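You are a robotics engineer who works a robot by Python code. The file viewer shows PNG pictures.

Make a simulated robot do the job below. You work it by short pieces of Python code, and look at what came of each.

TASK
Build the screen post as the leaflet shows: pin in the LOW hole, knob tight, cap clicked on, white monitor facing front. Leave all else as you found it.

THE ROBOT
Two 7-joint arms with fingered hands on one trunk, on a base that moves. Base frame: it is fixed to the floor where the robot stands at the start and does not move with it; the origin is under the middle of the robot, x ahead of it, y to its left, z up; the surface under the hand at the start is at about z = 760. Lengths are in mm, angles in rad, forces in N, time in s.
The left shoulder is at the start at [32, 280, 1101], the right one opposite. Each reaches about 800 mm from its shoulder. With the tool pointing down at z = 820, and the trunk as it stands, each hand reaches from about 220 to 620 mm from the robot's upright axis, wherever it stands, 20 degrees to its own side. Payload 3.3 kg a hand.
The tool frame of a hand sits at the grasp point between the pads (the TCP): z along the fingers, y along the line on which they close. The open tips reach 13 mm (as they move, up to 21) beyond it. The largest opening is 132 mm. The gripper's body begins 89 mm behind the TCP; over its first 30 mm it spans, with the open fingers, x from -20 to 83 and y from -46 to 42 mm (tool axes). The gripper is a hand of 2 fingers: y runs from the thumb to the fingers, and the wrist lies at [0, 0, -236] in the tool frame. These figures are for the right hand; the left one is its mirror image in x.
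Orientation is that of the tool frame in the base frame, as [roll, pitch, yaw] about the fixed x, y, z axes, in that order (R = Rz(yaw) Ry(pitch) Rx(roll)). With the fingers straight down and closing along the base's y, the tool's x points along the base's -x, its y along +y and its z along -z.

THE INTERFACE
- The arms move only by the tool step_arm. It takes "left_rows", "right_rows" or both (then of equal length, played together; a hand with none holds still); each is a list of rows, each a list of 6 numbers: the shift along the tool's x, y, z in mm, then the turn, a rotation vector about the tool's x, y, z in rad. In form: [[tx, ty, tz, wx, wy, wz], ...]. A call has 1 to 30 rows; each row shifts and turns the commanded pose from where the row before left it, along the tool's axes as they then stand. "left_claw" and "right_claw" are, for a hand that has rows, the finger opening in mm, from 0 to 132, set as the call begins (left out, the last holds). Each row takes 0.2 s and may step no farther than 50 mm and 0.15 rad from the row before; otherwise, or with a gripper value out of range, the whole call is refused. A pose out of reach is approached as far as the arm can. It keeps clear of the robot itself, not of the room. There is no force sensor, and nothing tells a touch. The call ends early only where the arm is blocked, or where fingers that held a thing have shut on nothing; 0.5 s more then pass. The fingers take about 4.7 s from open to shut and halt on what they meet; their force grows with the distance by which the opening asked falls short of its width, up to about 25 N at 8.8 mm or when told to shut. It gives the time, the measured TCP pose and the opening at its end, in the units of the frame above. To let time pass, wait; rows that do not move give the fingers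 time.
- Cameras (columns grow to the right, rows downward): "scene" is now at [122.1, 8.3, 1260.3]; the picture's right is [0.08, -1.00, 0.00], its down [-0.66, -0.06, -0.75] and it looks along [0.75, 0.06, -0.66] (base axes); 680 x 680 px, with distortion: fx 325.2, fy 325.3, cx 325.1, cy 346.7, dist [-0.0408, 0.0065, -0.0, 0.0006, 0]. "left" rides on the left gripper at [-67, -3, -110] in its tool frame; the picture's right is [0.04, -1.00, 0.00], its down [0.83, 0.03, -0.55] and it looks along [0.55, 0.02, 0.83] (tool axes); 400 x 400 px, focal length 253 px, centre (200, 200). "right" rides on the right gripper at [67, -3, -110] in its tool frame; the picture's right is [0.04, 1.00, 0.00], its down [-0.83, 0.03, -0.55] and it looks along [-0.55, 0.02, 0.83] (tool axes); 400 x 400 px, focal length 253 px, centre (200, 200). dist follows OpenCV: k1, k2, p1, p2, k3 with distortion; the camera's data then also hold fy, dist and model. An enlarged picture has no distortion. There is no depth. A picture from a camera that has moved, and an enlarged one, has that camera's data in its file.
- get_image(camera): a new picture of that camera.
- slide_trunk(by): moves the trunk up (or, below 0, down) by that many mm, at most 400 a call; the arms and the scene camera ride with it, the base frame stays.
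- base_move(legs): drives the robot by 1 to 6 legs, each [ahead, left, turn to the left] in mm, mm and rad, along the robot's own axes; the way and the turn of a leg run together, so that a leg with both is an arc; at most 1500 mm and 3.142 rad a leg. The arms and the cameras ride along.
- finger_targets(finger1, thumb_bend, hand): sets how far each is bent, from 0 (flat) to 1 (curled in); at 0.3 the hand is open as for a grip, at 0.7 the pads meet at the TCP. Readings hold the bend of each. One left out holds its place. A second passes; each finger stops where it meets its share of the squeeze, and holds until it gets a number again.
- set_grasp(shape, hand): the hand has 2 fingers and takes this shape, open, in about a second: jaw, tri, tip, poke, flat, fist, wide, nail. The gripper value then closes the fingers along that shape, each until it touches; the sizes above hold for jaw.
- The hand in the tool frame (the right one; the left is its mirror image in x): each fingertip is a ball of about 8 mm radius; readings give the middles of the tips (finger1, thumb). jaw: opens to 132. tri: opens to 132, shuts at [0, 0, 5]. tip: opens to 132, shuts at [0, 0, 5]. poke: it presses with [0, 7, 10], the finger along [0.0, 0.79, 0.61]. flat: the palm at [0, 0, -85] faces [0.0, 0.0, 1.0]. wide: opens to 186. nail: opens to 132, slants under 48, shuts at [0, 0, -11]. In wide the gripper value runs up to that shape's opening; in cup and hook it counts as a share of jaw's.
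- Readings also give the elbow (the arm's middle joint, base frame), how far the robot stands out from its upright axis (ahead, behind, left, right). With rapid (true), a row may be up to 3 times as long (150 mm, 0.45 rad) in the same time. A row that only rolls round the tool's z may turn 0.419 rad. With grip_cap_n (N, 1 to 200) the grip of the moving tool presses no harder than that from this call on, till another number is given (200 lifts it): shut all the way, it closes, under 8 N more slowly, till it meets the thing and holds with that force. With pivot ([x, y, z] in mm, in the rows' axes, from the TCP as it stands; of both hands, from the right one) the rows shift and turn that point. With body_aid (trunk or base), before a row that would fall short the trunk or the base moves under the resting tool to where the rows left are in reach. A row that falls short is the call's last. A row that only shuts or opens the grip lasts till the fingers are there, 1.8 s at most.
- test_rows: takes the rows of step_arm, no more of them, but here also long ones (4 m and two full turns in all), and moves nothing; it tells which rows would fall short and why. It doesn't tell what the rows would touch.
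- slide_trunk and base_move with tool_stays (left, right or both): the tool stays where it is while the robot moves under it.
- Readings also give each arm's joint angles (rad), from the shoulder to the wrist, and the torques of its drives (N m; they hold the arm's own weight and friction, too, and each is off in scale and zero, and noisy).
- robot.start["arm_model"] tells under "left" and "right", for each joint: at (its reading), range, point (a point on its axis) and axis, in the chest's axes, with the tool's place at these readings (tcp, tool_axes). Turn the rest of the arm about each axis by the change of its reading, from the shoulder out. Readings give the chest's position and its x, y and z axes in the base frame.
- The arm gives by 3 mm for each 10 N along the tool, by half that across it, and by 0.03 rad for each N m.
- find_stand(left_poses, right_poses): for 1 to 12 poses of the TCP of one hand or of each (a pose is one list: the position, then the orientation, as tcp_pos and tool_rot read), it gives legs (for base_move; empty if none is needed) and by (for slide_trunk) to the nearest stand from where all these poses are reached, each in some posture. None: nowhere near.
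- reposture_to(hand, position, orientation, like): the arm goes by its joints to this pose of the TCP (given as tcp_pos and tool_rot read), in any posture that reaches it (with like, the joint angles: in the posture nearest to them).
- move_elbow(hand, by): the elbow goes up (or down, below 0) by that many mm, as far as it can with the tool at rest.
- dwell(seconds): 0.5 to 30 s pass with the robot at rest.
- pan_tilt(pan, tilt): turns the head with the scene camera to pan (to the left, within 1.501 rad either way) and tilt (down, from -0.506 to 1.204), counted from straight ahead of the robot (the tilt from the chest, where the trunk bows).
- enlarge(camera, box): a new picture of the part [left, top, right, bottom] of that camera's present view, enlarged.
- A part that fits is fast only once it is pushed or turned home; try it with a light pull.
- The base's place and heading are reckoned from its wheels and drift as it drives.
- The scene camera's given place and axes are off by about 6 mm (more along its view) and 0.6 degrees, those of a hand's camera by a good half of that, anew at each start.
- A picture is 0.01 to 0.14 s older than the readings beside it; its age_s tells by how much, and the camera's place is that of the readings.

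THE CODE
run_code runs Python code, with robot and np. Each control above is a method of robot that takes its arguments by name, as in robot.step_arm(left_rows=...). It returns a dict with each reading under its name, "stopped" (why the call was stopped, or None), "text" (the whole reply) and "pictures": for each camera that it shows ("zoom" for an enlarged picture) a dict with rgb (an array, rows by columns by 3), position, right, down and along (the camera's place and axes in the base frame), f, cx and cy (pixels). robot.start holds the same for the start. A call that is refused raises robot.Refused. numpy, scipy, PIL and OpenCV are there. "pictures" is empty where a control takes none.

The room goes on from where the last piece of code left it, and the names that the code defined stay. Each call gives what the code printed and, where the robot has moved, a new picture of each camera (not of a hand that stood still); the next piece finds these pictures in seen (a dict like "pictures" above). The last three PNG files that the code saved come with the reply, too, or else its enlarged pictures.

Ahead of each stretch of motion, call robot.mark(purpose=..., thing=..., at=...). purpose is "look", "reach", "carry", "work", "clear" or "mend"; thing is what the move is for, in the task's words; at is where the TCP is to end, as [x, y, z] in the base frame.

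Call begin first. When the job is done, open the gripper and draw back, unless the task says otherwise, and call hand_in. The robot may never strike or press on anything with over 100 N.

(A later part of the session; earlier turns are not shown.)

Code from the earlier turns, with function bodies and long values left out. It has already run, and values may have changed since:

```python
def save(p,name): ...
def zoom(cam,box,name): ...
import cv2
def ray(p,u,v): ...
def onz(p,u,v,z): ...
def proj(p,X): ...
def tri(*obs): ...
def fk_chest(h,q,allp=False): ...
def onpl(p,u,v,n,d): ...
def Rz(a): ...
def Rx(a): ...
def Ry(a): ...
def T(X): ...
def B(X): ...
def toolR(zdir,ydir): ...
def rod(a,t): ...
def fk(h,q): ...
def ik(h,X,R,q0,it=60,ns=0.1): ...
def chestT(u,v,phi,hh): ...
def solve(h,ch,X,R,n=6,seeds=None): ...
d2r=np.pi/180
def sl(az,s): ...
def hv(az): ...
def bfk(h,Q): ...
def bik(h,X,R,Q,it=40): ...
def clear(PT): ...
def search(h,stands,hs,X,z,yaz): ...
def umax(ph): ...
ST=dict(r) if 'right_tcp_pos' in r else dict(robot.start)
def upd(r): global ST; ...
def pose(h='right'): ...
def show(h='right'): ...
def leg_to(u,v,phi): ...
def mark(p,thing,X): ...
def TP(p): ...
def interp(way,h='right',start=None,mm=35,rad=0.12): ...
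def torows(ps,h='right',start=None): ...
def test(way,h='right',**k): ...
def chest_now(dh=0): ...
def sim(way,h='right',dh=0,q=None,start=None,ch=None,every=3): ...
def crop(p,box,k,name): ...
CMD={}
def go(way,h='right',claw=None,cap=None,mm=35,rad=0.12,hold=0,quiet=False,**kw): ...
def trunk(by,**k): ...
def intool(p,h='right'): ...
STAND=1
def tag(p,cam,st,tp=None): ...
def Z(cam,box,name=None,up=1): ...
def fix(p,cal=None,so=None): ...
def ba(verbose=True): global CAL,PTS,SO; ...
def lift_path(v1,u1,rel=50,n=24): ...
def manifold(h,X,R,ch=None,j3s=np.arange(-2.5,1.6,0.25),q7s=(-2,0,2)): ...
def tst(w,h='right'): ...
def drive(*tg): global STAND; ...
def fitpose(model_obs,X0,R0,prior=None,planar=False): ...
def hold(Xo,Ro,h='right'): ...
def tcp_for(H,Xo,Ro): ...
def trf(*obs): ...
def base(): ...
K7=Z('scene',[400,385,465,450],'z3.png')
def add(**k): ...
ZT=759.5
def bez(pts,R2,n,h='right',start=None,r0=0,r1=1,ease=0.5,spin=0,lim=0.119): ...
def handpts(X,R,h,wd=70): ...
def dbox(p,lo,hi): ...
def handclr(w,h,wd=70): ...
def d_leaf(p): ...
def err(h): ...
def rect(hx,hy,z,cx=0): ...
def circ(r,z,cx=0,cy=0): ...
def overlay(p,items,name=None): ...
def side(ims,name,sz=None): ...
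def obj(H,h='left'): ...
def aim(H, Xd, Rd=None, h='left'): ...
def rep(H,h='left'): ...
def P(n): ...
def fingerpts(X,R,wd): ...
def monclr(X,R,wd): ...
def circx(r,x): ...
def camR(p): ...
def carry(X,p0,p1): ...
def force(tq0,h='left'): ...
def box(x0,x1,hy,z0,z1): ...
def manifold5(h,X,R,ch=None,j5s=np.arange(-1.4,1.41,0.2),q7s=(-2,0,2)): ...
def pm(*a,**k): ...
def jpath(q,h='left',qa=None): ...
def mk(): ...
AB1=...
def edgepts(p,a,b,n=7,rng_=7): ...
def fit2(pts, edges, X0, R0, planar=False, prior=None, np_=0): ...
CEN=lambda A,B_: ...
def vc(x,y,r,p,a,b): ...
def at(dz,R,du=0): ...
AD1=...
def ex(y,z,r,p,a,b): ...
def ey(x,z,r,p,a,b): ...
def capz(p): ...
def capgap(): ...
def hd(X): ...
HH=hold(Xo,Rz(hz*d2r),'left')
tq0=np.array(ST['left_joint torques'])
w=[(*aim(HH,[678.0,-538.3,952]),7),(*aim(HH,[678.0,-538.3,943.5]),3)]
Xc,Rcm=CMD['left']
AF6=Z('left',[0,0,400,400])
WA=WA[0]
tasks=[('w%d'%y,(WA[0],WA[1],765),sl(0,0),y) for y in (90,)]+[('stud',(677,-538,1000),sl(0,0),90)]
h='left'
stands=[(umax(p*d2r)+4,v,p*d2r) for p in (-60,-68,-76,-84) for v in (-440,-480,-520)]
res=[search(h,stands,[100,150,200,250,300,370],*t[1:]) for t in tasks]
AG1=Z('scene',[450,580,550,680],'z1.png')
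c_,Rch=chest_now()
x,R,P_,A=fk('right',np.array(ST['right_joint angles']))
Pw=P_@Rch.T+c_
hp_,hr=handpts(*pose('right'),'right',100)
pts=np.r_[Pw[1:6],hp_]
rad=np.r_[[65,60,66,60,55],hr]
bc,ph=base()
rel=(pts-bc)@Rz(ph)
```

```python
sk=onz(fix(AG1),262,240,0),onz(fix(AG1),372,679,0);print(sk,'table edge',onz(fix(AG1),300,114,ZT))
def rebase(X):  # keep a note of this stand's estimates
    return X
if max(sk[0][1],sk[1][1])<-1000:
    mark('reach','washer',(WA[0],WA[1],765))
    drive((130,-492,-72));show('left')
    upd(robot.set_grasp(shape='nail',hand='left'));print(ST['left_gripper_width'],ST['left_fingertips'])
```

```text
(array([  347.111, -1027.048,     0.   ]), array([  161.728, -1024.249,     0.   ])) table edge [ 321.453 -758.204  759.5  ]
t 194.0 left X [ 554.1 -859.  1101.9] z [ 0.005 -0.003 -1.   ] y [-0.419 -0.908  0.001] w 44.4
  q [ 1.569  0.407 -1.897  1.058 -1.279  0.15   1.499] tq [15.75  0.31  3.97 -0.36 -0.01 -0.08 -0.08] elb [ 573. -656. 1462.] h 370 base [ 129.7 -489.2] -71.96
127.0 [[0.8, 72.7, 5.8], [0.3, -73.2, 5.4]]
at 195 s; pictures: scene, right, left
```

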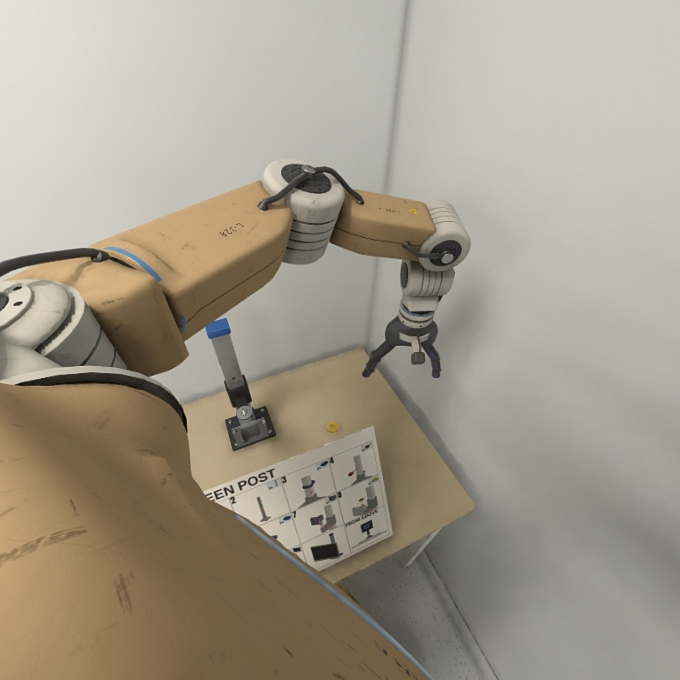

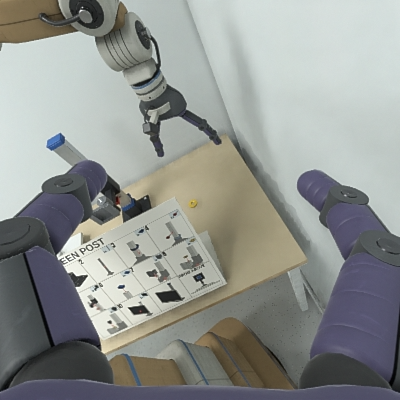

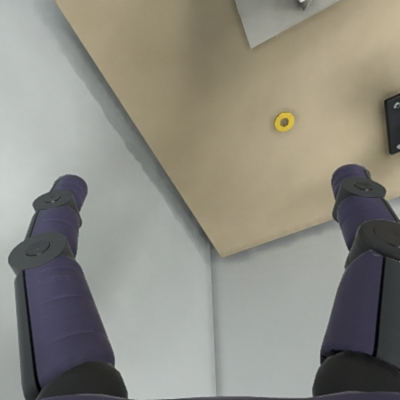

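```python
AH0=tag(TP(seen['left']),'left',STAND);AH1=Z('left',[250,88,320,158]);AH2=Z('scene',[200,370,290,460],'z2.png')
def ycent(p):
    im=np.asarray(p['rgb']).astype(float);m=((im[...,0]+im[...,1])/2>2.0*im[...,2]+10)&(im[...,0]>70)&(im[...,1]>0.6*im[...,0])
    cs,_=cv2.findContours(m.astype(np.uint8),cv2.RETR_EXTERNAL,cv2.CHAIN_APPROX_NONE);c=max(cs,key=len)[:,0].astype(float)
    Pn=np.array([onz(fix(p),*x,ZT+3)[:2] for x in c]);A=np.c_[2*Pn,np.ones(len(Pn))];s_=np.linalg.lstsq(A,(Pn**2).sum(1),rcond=None)[0]
    return s_[:2],2*np.sqrt(s_[2]+s_[:2]@s_[:2])
wc,wd=ycent(AH1);print(wc,wd)
Rw=toolR(sl(0,0),hv(-105))
w=bez([(650,-790,1110),(*wc,1070),(*wc,975)],Rw,13,'left')
handclr(w,'left',100);q=sim(w,'left',every=6)
sim([((*wc,762),Rw)],'left',dh=-150,q=q,start=(np.array([*wc,825.]),Rw))
mark('reach','washer',(*wc,762))
if tst(w,'left'):
    go(w,'left',claw=44);print(ST['left_fingertips'])
    trunk(-150);show('left');print(ST['left_fingertips'])
    AH3=Z('left',[110,30,310,230],'z1.png',2);print(ycent(AH3))
```

```text
[ 679.686 -758.72 ] 34.319093548103524
{'leaf': (93, 12), 'post': (135, 12), 'mon': (413, 12), 'table': (200, 12)}
0 [ 568. -848. 1104.] [ 1.58  0.43 -1.94  1.06 -1.25  0.18  1.49] e0.0 elb [ 581. -653. 1465.] clr 222
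6 [ 658. -778. 1071.] [ 1.49  0.73 -1.89  1.15 -1.21  0.09  1.36] e0.0 elb [ 640. -589. 1445.] clr 219
12 [ 680. -759.  975.] [ 1.17  0.65 -1.69  0.78 -1.09  0.03  1.15] e0.0 elb [ 619. -591. 1373.] clr 163
0 [ 680. -759.  794.] [ 1.1   0.53 -1.71  0.54 -1.03  0.1   1.05] e0.0 elb [ 593. -606. 1199.] clr 106
1 [ 680. -759.  762.] [ 1.06  0.37 -2.16  0.32 -0.78  0.48  1.29] e0.0 elb [ 555. -621. 1173.] clr 70
every row is in reach
t 198.6 left X [ 681.2 -760.2  975.9] z [ 0.002 -0.002 -1.   ] y [-0.257 -0.966  0.002] w 42.4
  q [ 1.288  0.667 -1.997  0.918 -0.948  0.161  1.347] tq [13.96  1.11  2.86 -0.83 -0.03  0.03 -0.08] elb [ 629. -594. 1394.] h 370 base [ 129.7 -489.1] -71.96
  err [ 1.5 -1.5  0.9] [-0.12 -0.09  0.1 ]
[[-0.1, 29.7, -10.4], [-0.3, -31.7, -11.0]]
t 201.2 left X [ 680.1 -759.2  825.4] z [-0.002 -0.    -1.   ] y [-0.258 -0.966  0.001] w 42.4
  q [ 1.07   0.67  -1.36   0.763 -1.204 -0.183  1.009] tq [12.84  2.83  2.53  0.8   0.11  0.09 -0.12] elb [ 625. -579. 1206.] h 221 base [ 129.7 -489.1] -71.96
[[-0.1, 29.7, -10.4], [-0.3, -31.7, -11.0]]
(array([ 677.732, -760.542]), np.float64(34.34156806959669))
at 201 s; pictures: scene, right, left, z2.png, z1.png
```

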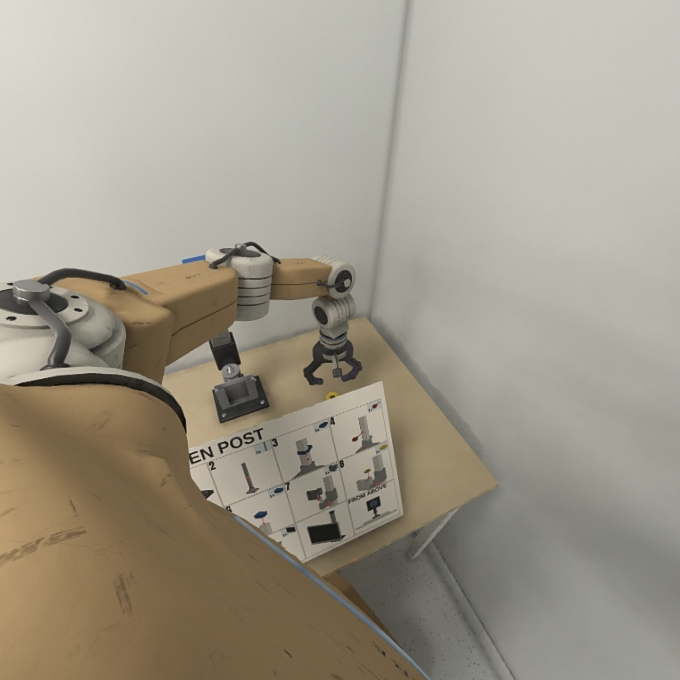

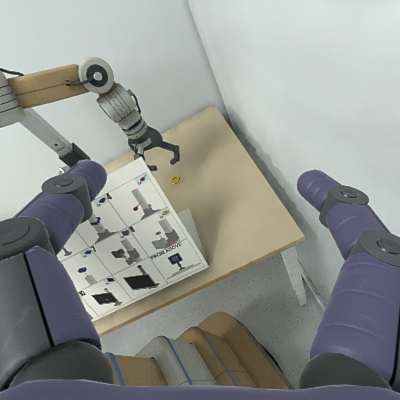

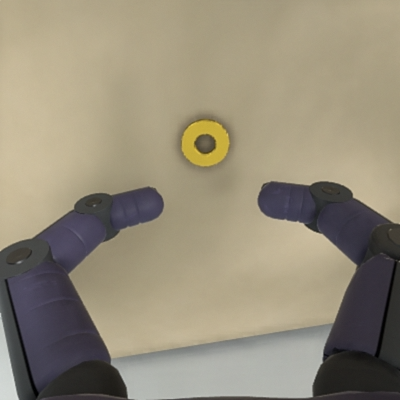

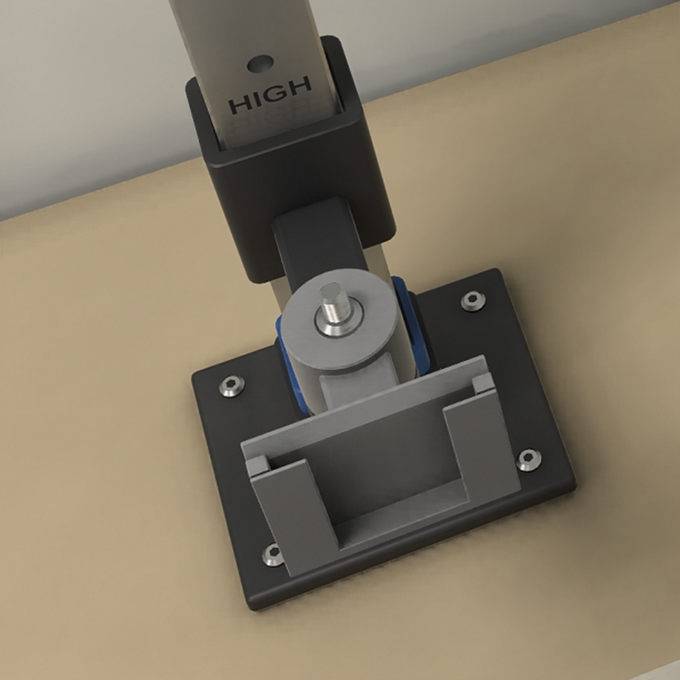

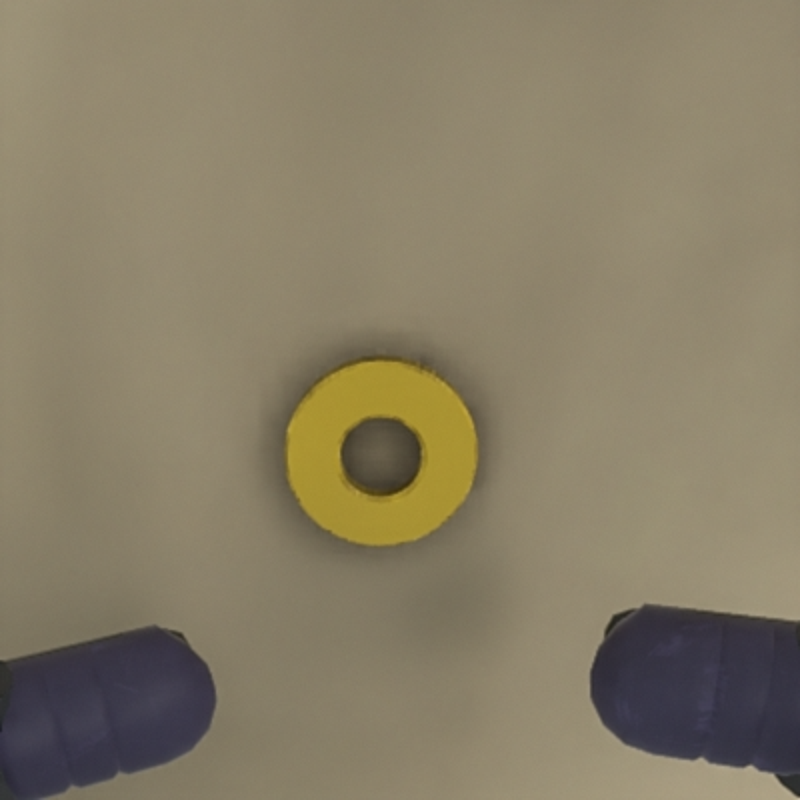

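```python
wc,_=ycent(AH3);HN=(np.array([-0.2,-1,0.]),np.eye(3))
w=bez([aim(HN,(*wc,ZT+7),Rw)[0]],aim(HN,(*wc,ZT+7),Rw)[1],5,'left')
if tst(w+[(w[-1][0]+[0,0,-10],w[-1][1])],'left'):
    go(w,'left');rep(HN)
    AH4=Z('left',[130,110,290,270]);wc,wd=ycent(AH4);print(wc,wd)
    tq0=np.array(ST['left_joint torques'])
    go([(*aim(HN,(*wc,ZT-0.5),Rw),2.5)],'left');rep(HN);print(force(tq0),ST['left_fingertips'])
    AH5=Z('left',[130,110,290,270],'z1.png',2);print(ycent(AH5))
    AH6=Z('right',[142,135,208,201],'z2.png',2)
```

```text
every row is in reach
t 203.2 left X [ 676.3 -761.7  763.6] z [ 0.002  0.    -1.   ] y [-0.259 -0.966 -0.001] w 42.4
  q [ 1.063  0.407 -1.901  0.337 -0.916  0.293  1.107] tq [14.09  2.62  1.09 -0.99 -0.04 -0.07 -0.08] elb [ 558. -621. 1178.] h 221 base [ 129.7 -489.1] -71.96
  err [-1.4 -0.2 -2.9] [ 0.   -0.12 -0.01]
  obj [ 676.4 -760.7  763.6] [-179.97   -0.11  -15.01]
[ 679.85  -760.877] 34.9169430353632
t 204.5 left X [ 681.4 -761.1  761.6] z [ 0.001  0.003 -1.   ] y [-0.261 -0.965 -0.003] w 42.4
  q [ 1.058  0.365 -2.077  0.279 -0.838  0.44   1.21 ] tq [13.61  1.94  0.4  -1.87  0.07  0.13  0.  ] elb [ 553. -624. 1169.] h 221 base [ 129.7 -489.1] -71.96
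  err [ 0.2  0.6 -0.3] [ 0.15 -0.16 -0.14]
  obj [ 681.4 -760.1  761.6] [-179.85    0.    -15.13]
[ 0.1 -0.1  0.3] [[-0.1, 29.7, -10.4], [-0.3, -31.7, -11.0]]
(array([ 678.453, -760.683]), np.float64(34.692015265733204))
at 204 s; pictures: scene, left, z1.png, z2.png
```

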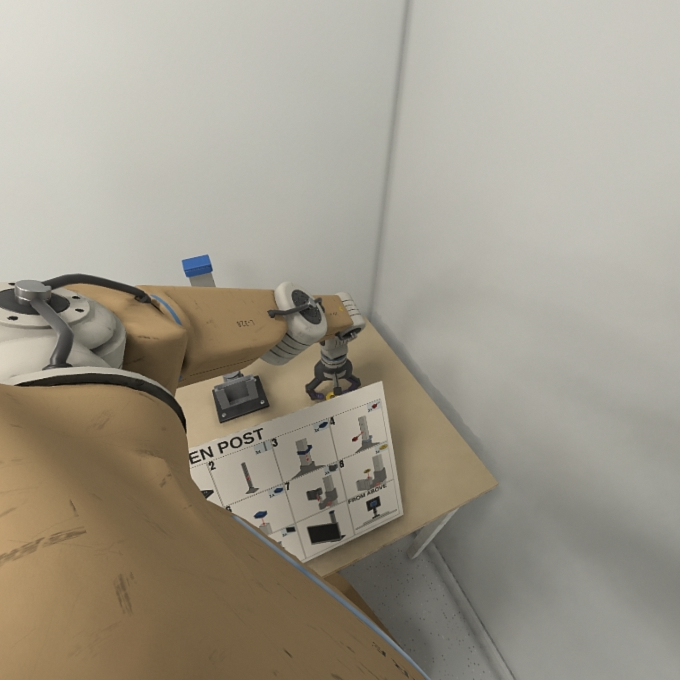

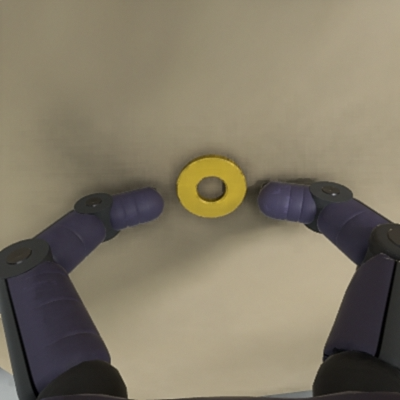

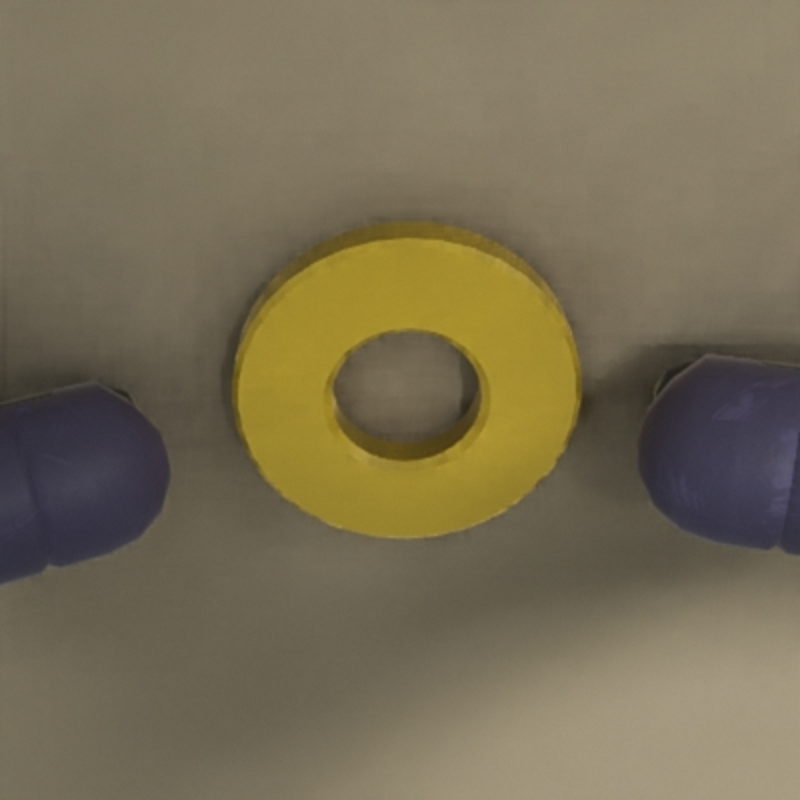

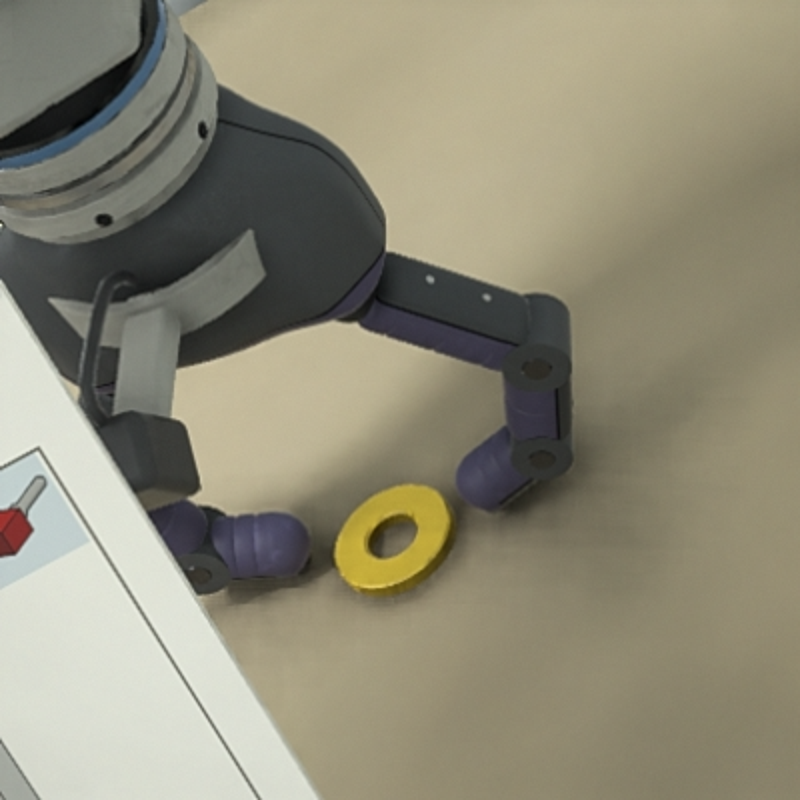

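```python
Xc,Rcm=CMD['left']
go([(Xc+[-2.6,-0.4,-3.0],Rcm,4)],'left');rep(HN);print(force(tq0),ST['left_fingertips'])
AH5=Z('left',[130,110,290,270],'z1.png',2);print(ycent(AH5))
```

```text
t 204.9 left X [ 679.5 -761.9  757. ] z [ 0.001  0.003 -1.   ] y [-0.259 -0.966 -0.003] w 42.4
  q [ 1.052  0.356 -2.107  0.276 -0.819  0.457  1.237] tq [13.54  1.98  0.23 -2.09  0.09 -0.07 -0.02] elb [ 549. -625. 1169.] h 221 base [ 129.7 -489.1] -71.96
  err [ 1.   0.2 -1.9] [ 0.15 -0.16 -0.02]
  obj [ 679.6 -760.9  757. ] [-179.85    0.    -15.01]
[ 0.8 -0.2 -0.2] [[-0.1, 29.7, -10.4], [-0.3, -31.7, -11.0]]
(array([ 680.162, -759.787]), np.float64(35.293676765382635))
at 205 s; pictures: scene, z1.png
```

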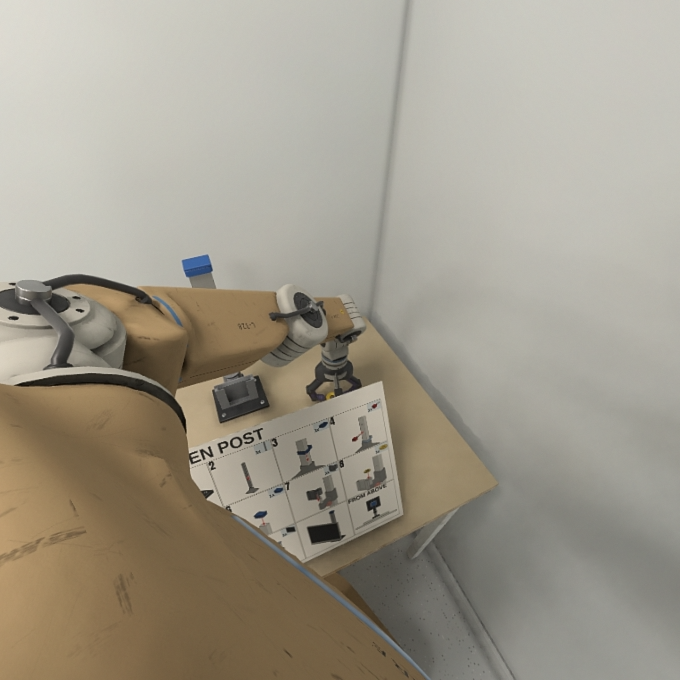

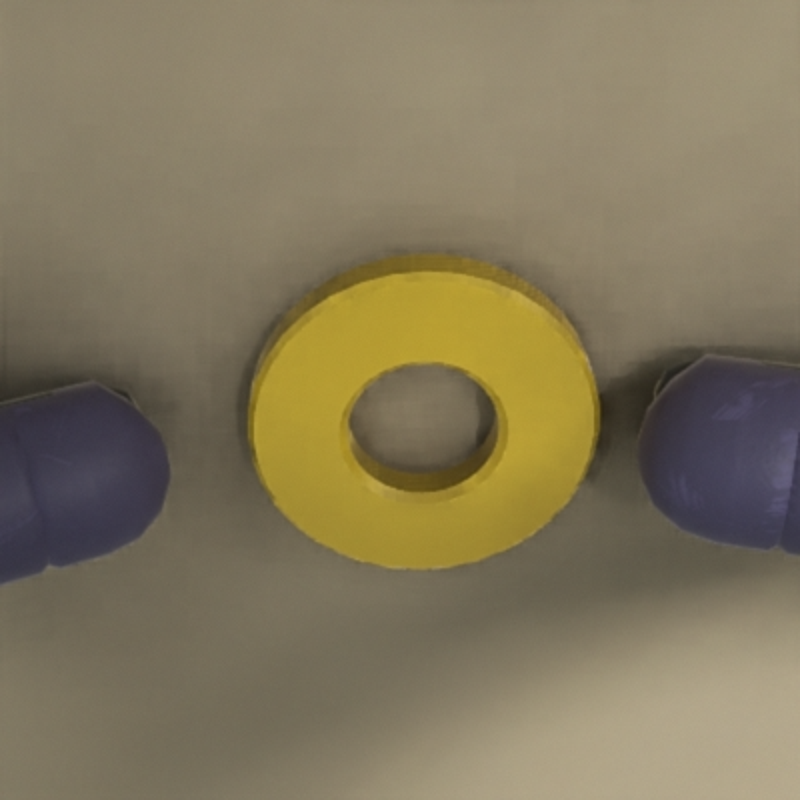

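```python
def camtool(p,h='left'):
    # picture with the nominal mount, in tool axes, then calibrated
    q=dict(p);s_=-1 if h=='left' else 1
    q['position']=np.array([67.*s_,-3,-110]);al=np.array([-0.552*s_,0.021,0.833]);al/=np.linalg.norm(al);rt=np.array([0.04,1.*s_,0]);rt-=al*(al@rt);rt/=np.linalg.norm(rt)
    q['along']=al;q['right']=rt;q['down']=np.cross(al,rt);q['stand']=-1;return fix(q)
q=camtool(AH5);o,d=ray(q,424,413);print('washer centre in tool',o+d*(q['f']*34/351)/(d@q['along']))
Xc,Rcm=CMD['left']
go([(Xc-1.5*Rcm[:,1]+[0,0,-0.5],Rcm,4)],'left',claw=0,cap=6,hold=6);print(force(tq0),ST['left_fingertips'])
AH7=Z('left',[130,110,290,270],'z1.png',2)
```

```text
washer centre in tool [-1.712 -2.229 -5.449]
t 206.4 left X [ 679.2 -759.9  758.2] z [ 0.001  0.003 -1.   ] y [-0.259 -0.966 -0.003] w 28.0
  q [ 1.061  0.38  -2.089  0.323 -0.819  0.426  1.239] tq [13.09  2.23  1.11 -1.32 -0.14 -0.02 -0.11] elb [ 558. -620. 1175.] h 221 base [ 129.7 -489.1] -71.96
  err [ 0.3  0.8 -0.2] [ 0.15 -0.16 -0.02]
[-0.   0.3 -0.8] [[-0.4, 21.3, -11.6], [0.0, -21.9, -12.2]]
at 206 s; pictures: scene, left, z1.png
```

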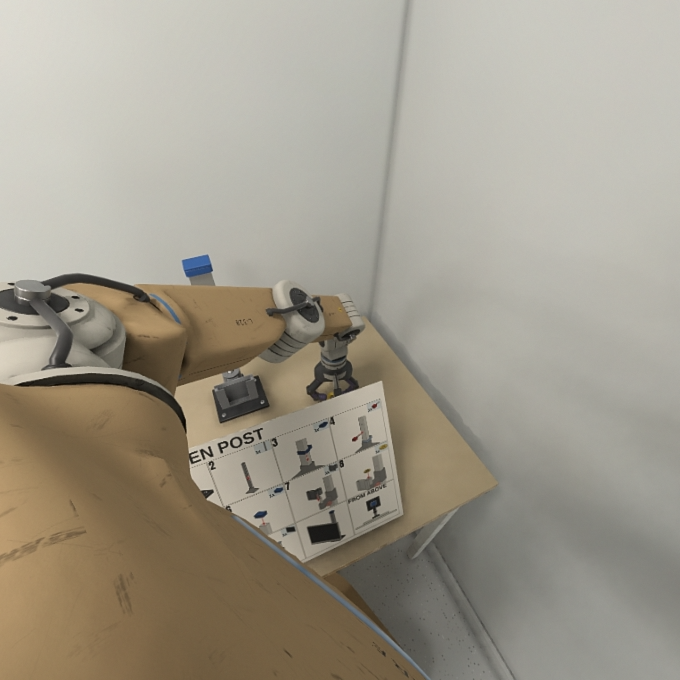

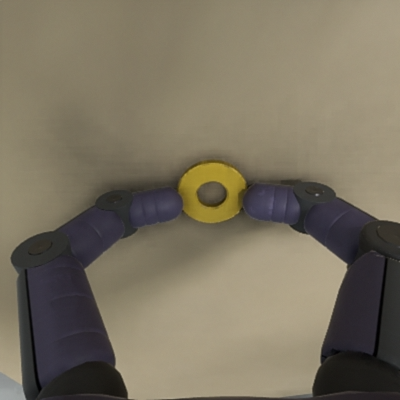

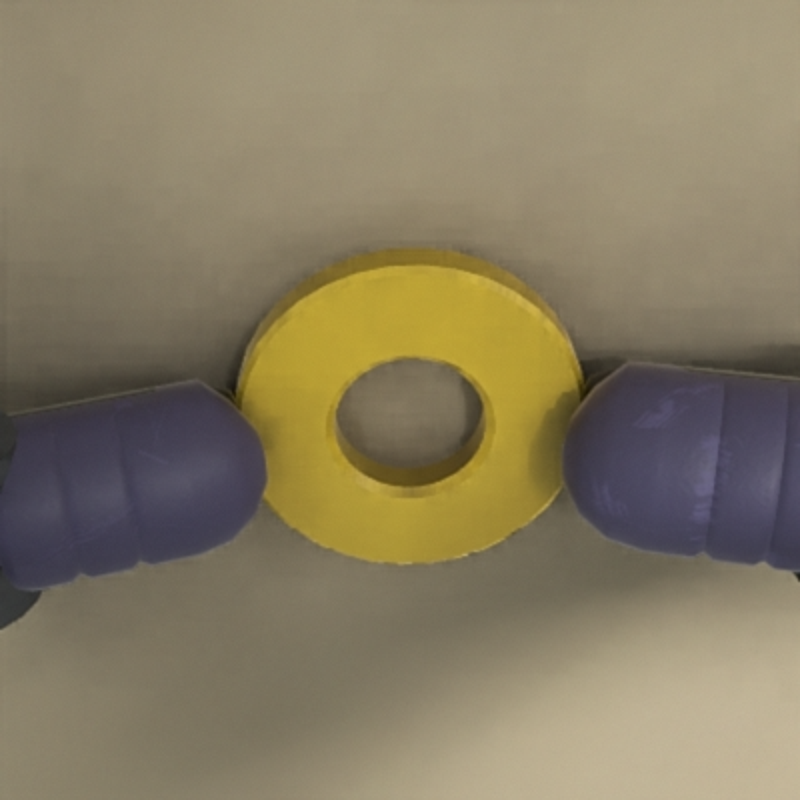

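```python
Xc,Rcm=CMD['left']
mark('carry','washer',(677,-538,990))
go([(Xc+[0,0,16],Rcm,8)],'left');print(ST['left_fingertips'])
AH8=Z('left',[130,110,290,270],'z1.png',2);AH6=Z('right',[142,135,208,201],'z2.png',2)
```

```text
t 207.2 left X [ 679.  -759.1  774.2] z [ 0.003  0.002 -1.   ] y [-0.261 -0.965 -0.003] w 26.3
  q [ 1.122  0.51  -1.958  0.572 -0.885  0.243  1.225] tq [13.88  1.84  1.53 -1.23 -0.08  0.05 -0.14] elb [ 589. -609. 1194.] h 220 base [ 129.7 -489.1] -71.96
  err [ 0.   1.5 -0.2] [ 0.12 -0.27 -0.14]
[[-0.5, 20.4, -10.7], [0.7, -22.7, -11.7]]
at 207 s; pictures: scene, left, z1.png, z2.png
```

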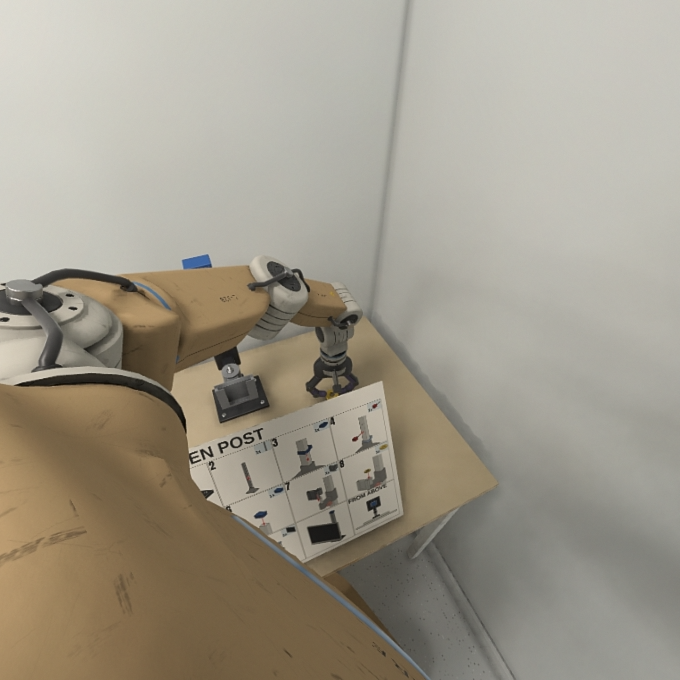

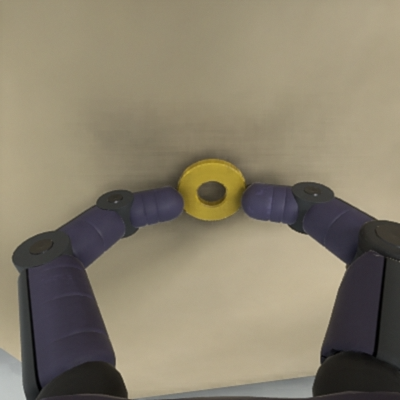

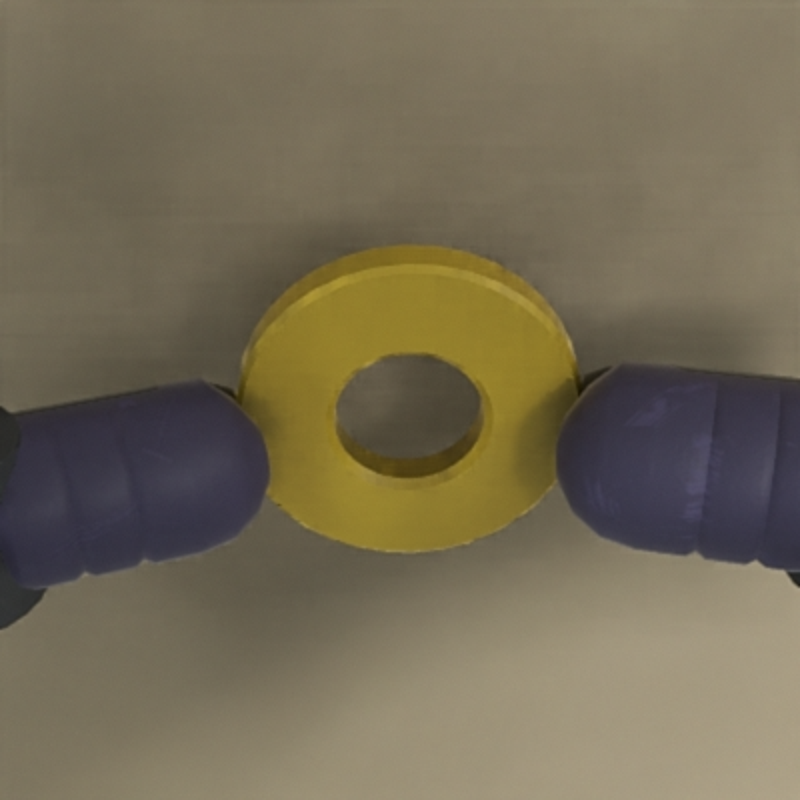

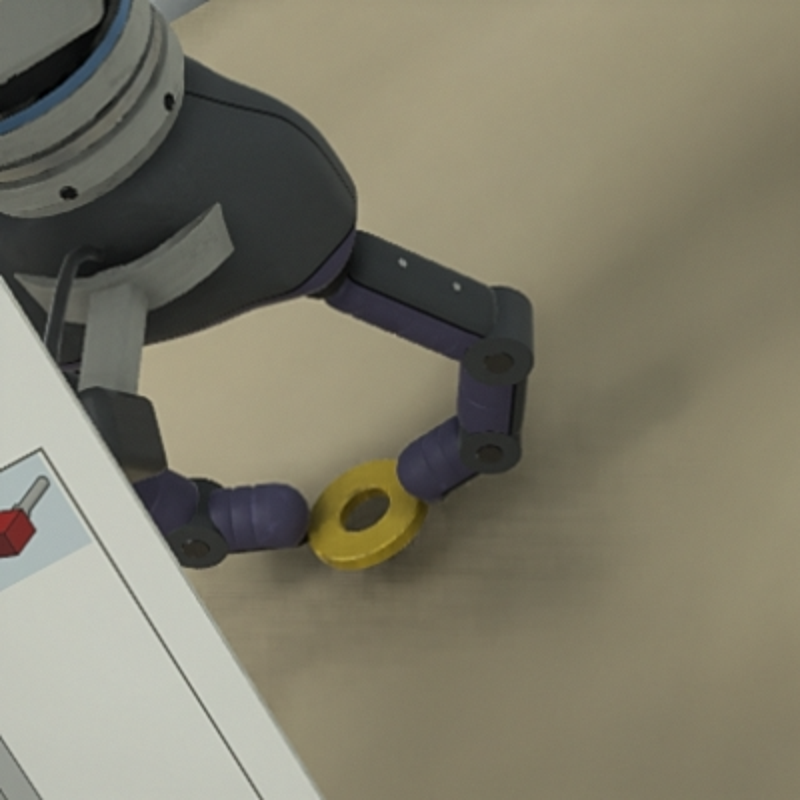

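```python
import inspect
show('left'); print(base())
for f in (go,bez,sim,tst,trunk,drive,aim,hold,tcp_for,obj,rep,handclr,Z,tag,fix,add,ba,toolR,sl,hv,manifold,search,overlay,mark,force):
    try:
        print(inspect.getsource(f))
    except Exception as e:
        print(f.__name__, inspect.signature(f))
```

```text
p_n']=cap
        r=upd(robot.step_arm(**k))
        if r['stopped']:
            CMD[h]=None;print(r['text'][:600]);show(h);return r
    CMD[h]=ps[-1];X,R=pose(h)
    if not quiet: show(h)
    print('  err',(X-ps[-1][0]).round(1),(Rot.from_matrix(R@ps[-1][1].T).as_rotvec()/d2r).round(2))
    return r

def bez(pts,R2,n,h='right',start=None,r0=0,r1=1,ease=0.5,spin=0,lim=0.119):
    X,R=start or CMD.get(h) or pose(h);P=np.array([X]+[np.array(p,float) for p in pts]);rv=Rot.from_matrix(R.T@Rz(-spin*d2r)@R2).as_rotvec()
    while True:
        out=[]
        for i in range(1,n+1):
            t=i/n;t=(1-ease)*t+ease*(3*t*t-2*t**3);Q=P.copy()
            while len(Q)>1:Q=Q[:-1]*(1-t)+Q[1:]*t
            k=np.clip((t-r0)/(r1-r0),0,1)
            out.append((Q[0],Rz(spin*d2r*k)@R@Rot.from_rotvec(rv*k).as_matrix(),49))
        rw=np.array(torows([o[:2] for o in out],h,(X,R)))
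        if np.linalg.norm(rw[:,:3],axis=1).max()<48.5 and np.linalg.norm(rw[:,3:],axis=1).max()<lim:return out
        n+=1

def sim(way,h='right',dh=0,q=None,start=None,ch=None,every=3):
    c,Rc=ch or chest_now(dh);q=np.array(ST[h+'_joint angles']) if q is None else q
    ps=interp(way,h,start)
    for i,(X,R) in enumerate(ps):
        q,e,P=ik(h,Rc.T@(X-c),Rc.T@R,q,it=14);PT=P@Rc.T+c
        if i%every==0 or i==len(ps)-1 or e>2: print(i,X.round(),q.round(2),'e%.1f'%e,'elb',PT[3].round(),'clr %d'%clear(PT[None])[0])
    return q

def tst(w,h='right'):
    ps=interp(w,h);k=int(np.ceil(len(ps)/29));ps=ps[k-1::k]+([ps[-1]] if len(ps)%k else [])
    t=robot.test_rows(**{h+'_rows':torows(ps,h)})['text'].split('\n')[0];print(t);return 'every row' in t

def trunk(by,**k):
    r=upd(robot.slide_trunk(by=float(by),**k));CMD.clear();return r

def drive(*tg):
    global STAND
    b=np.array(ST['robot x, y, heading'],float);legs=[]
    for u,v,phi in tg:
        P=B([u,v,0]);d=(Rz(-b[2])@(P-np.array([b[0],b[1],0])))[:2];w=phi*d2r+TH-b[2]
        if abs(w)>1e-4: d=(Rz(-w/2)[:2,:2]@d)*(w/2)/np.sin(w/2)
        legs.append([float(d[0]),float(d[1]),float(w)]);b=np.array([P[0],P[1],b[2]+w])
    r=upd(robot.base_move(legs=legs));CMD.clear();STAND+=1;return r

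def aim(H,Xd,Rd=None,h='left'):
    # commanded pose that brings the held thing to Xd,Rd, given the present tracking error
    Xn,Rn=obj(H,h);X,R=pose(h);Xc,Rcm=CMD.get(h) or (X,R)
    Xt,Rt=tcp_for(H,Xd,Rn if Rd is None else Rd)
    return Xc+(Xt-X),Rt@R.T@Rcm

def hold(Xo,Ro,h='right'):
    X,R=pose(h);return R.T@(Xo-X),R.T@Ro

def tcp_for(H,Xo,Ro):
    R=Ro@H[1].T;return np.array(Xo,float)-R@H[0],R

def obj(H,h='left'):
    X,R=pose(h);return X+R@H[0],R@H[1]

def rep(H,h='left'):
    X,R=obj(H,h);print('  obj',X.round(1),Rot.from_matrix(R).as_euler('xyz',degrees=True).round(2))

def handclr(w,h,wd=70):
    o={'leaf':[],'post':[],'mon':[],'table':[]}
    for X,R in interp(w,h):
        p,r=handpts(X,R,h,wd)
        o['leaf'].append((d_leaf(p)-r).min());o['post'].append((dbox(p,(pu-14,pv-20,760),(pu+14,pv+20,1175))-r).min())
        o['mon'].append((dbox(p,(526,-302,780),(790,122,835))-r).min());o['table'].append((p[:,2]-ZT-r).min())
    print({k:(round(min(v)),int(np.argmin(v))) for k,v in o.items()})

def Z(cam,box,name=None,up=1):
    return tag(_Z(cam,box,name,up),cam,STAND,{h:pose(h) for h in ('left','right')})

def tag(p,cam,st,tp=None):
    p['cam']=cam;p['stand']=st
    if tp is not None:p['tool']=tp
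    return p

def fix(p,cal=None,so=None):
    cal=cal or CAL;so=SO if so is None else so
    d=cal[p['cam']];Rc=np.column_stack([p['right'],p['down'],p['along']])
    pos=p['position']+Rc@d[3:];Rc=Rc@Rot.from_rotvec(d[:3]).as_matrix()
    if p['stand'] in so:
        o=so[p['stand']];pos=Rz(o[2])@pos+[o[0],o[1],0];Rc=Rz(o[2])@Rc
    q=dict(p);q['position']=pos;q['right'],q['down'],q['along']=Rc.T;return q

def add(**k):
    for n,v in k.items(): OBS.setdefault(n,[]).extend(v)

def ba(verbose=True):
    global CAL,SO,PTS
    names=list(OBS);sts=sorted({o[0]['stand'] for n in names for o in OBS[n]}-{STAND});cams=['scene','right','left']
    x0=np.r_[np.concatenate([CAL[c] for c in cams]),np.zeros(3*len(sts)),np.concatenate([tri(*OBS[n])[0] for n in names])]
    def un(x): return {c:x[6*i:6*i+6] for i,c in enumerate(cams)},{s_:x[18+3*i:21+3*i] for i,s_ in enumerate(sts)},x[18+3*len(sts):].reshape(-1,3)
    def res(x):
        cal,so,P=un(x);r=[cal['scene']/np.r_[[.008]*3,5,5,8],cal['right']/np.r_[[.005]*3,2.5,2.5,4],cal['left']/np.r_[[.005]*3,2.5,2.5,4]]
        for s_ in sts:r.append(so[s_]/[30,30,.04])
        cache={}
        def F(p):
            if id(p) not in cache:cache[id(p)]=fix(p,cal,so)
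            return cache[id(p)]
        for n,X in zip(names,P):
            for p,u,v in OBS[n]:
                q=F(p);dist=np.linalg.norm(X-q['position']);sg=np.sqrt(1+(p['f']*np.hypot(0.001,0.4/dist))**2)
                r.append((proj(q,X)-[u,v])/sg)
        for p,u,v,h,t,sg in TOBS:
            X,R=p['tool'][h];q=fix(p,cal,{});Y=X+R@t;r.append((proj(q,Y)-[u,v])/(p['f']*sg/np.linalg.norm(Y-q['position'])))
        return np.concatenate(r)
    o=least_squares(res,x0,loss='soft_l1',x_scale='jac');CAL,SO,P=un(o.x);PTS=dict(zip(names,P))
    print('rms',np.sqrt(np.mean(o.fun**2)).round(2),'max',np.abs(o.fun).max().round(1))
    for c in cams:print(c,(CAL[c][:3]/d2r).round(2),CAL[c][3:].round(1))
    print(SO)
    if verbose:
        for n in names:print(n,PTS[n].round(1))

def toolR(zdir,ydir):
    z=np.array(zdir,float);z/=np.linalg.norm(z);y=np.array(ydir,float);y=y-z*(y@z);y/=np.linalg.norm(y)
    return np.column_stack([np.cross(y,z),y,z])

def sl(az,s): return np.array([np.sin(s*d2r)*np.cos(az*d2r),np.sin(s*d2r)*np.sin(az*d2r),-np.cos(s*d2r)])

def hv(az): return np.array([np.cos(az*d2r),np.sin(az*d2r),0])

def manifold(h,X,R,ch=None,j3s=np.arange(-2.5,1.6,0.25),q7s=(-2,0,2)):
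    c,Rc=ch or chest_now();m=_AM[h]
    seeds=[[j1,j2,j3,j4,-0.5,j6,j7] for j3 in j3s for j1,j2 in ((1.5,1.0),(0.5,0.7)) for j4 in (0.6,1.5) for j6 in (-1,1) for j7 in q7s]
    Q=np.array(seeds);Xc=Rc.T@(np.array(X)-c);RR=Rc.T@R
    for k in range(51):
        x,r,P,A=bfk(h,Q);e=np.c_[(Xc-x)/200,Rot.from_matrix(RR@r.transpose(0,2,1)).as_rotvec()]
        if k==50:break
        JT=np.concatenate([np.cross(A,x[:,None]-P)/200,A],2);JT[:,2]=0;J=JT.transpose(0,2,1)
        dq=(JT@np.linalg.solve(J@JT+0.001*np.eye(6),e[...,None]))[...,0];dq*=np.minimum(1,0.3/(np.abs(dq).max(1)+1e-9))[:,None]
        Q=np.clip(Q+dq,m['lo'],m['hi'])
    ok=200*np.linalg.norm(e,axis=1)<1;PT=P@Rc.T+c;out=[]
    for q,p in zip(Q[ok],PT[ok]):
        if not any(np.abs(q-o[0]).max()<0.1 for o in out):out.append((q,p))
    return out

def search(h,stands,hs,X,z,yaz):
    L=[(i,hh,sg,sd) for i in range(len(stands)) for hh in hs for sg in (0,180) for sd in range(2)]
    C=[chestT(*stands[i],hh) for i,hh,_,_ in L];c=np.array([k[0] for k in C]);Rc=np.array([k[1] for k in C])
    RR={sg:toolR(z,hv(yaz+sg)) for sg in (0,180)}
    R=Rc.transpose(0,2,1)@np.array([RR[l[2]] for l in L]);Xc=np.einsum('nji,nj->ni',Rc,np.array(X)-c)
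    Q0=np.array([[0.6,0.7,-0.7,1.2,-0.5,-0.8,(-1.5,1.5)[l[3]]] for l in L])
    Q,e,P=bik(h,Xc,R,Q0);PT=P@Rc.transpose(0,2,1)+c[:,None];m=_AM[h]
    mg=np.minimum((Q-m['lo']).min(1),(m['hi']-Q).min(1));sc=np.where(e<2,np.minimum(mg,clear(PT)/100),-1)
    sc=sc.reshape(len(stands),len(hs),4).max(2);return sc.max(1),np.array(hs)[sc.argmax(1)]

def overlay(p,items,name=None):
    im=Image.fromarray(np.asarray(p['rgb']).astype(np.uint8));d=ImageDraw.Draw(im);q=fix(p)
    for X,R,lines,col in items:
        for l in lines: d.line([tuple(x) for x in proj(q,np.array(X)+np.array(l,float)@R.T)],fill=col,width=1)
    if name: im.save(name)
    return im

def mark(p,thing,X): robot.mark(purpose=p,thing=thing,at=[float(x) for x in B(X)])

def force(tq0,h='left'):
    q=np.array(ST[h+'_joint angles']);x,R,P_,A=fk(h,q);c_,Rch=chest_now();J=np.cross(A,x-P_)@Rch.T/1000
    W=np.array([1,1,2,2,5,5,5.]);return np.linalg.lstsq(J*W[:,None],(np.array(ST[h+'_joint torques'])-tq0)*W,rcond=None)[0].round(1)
at 207 s; pictures: none, as the robot has not moved
```

```python
show('left'); print(base())
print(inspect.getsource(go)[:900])
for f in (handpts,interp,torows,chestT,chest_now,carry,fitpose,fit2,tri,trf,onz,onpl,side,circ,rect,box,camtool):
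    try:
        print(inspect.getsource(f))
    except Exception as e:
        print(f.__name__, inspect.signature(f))
```

```text
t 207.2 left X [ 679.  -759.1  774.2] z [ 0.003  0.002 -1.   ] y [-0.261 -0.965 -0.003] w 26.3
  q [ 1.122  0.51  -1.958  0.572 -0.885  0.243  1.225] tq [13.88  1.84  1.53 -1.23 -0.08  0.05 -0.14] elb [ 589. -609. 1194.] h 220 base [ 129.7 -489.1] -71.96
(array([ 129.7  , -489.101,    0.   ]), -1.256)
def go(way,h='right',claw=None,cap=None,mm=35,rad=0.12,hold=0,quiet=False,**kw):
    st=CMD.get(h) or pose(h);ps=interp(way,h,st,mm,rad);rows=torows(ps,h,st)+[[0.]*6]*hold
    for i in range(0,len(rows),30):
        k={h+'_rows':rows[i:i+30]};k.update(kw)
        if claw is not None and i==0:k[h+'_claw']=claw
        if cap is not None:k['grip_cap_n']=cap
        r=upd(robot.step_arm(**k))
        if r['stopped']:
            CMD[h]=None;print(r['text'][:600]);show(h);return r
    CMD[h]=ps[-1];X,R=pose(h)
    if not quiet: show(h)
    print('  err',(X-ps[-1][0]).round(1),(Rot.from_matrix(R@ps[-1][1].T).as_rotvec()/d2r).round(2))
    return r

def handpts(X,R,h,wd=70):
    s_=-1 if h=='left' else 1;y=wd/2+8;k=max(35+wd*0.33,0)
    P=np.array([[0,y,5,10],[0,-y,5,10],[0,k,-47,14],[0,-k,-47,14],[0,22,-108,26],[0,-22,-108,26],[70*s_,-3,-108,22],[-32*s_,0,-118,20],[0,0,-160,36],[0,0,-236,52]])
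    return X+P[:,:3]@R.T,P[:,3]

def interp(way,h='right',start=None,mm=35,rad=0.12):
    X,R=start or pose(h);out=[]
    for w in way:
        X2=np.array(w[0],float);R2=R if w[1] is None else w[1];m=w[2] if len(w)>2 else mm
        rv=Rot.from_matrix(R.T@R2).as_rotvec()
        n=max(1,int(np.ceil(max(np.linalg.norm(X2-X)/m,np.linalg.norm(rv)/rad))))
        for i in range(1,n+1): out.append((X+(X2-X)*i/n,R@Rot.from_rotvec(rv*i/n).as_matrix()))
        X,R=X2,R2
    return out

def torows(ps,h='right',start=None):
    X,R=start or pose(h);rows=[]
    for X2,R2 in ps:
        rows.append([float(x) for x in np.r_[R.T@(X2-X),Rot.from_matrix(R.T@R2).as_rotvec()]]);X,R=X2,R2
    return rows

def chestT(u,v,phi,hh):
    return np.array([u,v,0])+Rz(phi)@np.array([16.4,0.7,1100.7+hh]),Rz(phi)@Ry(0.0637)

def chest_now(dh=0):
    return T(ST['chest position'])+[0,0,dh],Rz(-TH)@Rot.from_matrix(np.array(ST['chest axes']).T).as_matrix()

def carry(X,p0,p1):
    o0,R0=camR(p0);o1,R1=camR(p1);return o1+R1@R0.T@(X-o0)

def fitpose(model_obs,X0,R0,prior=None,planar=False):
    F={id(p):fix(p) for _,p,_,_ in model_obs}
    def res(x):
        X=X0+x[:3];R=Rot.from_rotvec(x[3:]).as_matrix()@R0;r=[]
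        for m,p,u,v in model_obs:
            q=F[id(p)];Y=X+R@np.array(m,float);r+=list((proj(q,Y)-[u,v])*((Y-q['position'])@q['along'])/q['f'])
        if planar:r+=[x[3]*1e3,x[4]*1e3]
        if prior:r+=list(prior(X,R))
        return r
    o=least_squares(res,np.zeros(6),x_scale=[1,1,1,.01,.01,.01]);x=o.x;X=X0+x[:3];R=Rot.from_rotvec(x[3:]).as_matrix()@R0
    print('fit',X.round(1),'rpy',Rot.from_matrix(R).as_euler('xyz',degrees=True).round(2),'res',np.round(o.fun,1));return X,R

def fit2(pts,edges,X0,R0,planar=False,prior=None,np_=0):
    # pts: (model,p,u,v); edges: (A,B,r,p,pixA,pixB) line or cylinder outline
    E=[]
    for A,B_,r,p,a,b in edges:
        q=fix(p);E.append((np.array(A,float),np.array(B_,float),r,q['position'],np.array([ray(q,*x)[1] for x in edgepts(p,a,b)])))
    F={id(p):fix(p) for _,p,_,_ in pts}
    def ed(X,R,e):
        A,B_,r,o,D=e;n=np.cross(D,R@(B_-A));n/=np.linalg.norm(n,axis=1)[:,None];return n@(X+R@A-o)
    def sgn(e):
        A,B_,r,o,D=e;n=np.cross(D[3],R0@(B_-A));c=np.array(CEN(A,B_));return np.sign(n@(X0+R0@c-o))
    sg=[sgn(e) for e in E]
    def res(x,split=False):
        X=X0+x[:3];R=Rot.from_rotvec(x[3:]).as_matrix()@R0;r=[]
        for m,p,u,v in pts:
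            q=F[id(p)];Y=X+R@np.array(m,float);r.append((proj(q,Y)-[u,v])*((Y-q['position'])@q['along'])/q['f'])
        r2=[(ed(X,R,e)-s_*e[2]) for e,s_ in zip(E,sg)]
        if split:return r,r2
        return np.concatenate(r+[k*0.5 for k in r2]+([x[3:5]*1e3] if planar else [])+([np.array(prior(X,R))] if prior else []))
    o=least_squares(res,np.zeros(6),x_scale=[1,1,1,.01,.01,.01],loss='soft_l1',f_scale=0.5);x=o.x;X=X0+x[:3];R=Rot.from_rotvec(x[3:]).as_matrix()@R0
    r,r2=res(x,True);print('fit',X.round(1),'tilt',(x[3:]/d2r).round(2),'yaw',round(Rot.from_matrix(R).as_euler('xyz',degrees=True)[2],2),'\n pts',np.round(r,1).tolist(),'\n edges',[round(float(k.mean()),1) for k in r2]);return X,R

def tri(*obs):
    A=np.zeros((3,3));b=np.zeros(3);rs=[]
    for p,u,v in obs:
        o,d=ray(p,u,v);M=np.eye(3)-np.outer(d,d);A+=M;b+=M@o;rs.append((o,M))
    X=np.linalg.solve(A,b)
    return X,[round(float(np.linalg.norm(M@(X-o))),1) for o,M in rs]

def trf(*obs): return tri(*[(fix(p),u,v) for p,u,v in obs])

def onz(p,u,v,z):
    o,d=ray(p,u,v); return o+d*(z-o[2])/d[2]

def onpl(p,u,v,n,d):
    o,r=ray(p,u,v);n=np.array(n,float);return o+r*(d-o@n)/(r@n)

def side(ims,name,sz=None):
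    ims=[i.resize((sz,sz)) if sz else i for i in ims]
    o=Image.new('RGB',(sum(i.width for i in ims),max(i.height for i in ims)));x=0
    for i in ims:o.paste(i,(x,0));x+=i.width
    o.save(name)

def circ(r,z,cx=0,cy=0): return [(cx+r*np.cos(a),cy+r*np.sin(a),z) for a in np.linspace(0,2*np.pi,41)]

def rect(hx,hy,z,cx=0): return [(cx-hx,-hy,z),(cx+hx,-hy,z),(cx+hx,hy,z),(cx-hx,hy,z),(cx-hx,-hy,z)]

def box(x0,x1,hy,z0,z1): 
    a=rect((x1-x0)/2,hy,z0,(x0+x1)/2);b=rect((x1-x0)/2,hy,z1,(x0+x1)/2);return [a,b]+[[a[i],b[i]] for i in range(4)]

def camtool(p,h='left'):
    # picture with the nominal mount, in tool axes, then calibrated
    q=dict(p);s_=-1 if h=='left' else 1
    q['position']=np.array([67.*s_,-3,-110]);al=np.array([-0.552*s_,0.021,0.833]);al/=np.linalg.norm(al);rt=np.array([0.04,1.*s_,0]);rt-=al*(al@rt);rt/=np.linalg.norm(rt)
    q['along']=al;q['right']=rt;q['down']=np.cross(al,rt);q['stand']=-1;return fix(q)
at 207 s; pictures: none, as the robot has not moved
```

```python
show('left'); print(base())
BA1=Z('scene',[0,0,680,680],'a.png')
BA2=Z('left',[0,0,400,400],'b.png')
BA3=Z('right',[0,0,400,400],'c.png')
```

```text
t 207.2 left X [ 679.  -759.1  774.2] z [ 0.003  0.002 -1.   ] y [-0.261 -0.965 -0.003] w 26.3
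  q [ 1.122  0.51  -1.958  0.572 -0.885  0.243  1.225] tq [13.88  1.84  1.53 -1.23 -0.08  0.05 -0.14] elb [ 589. -609. 1194.] h 220 base [ 129.7 -489.1] -71.96
(array([ 129.7  , -489.101,    0.   ]), -1.256)
at 207 s; pictures: a.png, b.png, c.png
```

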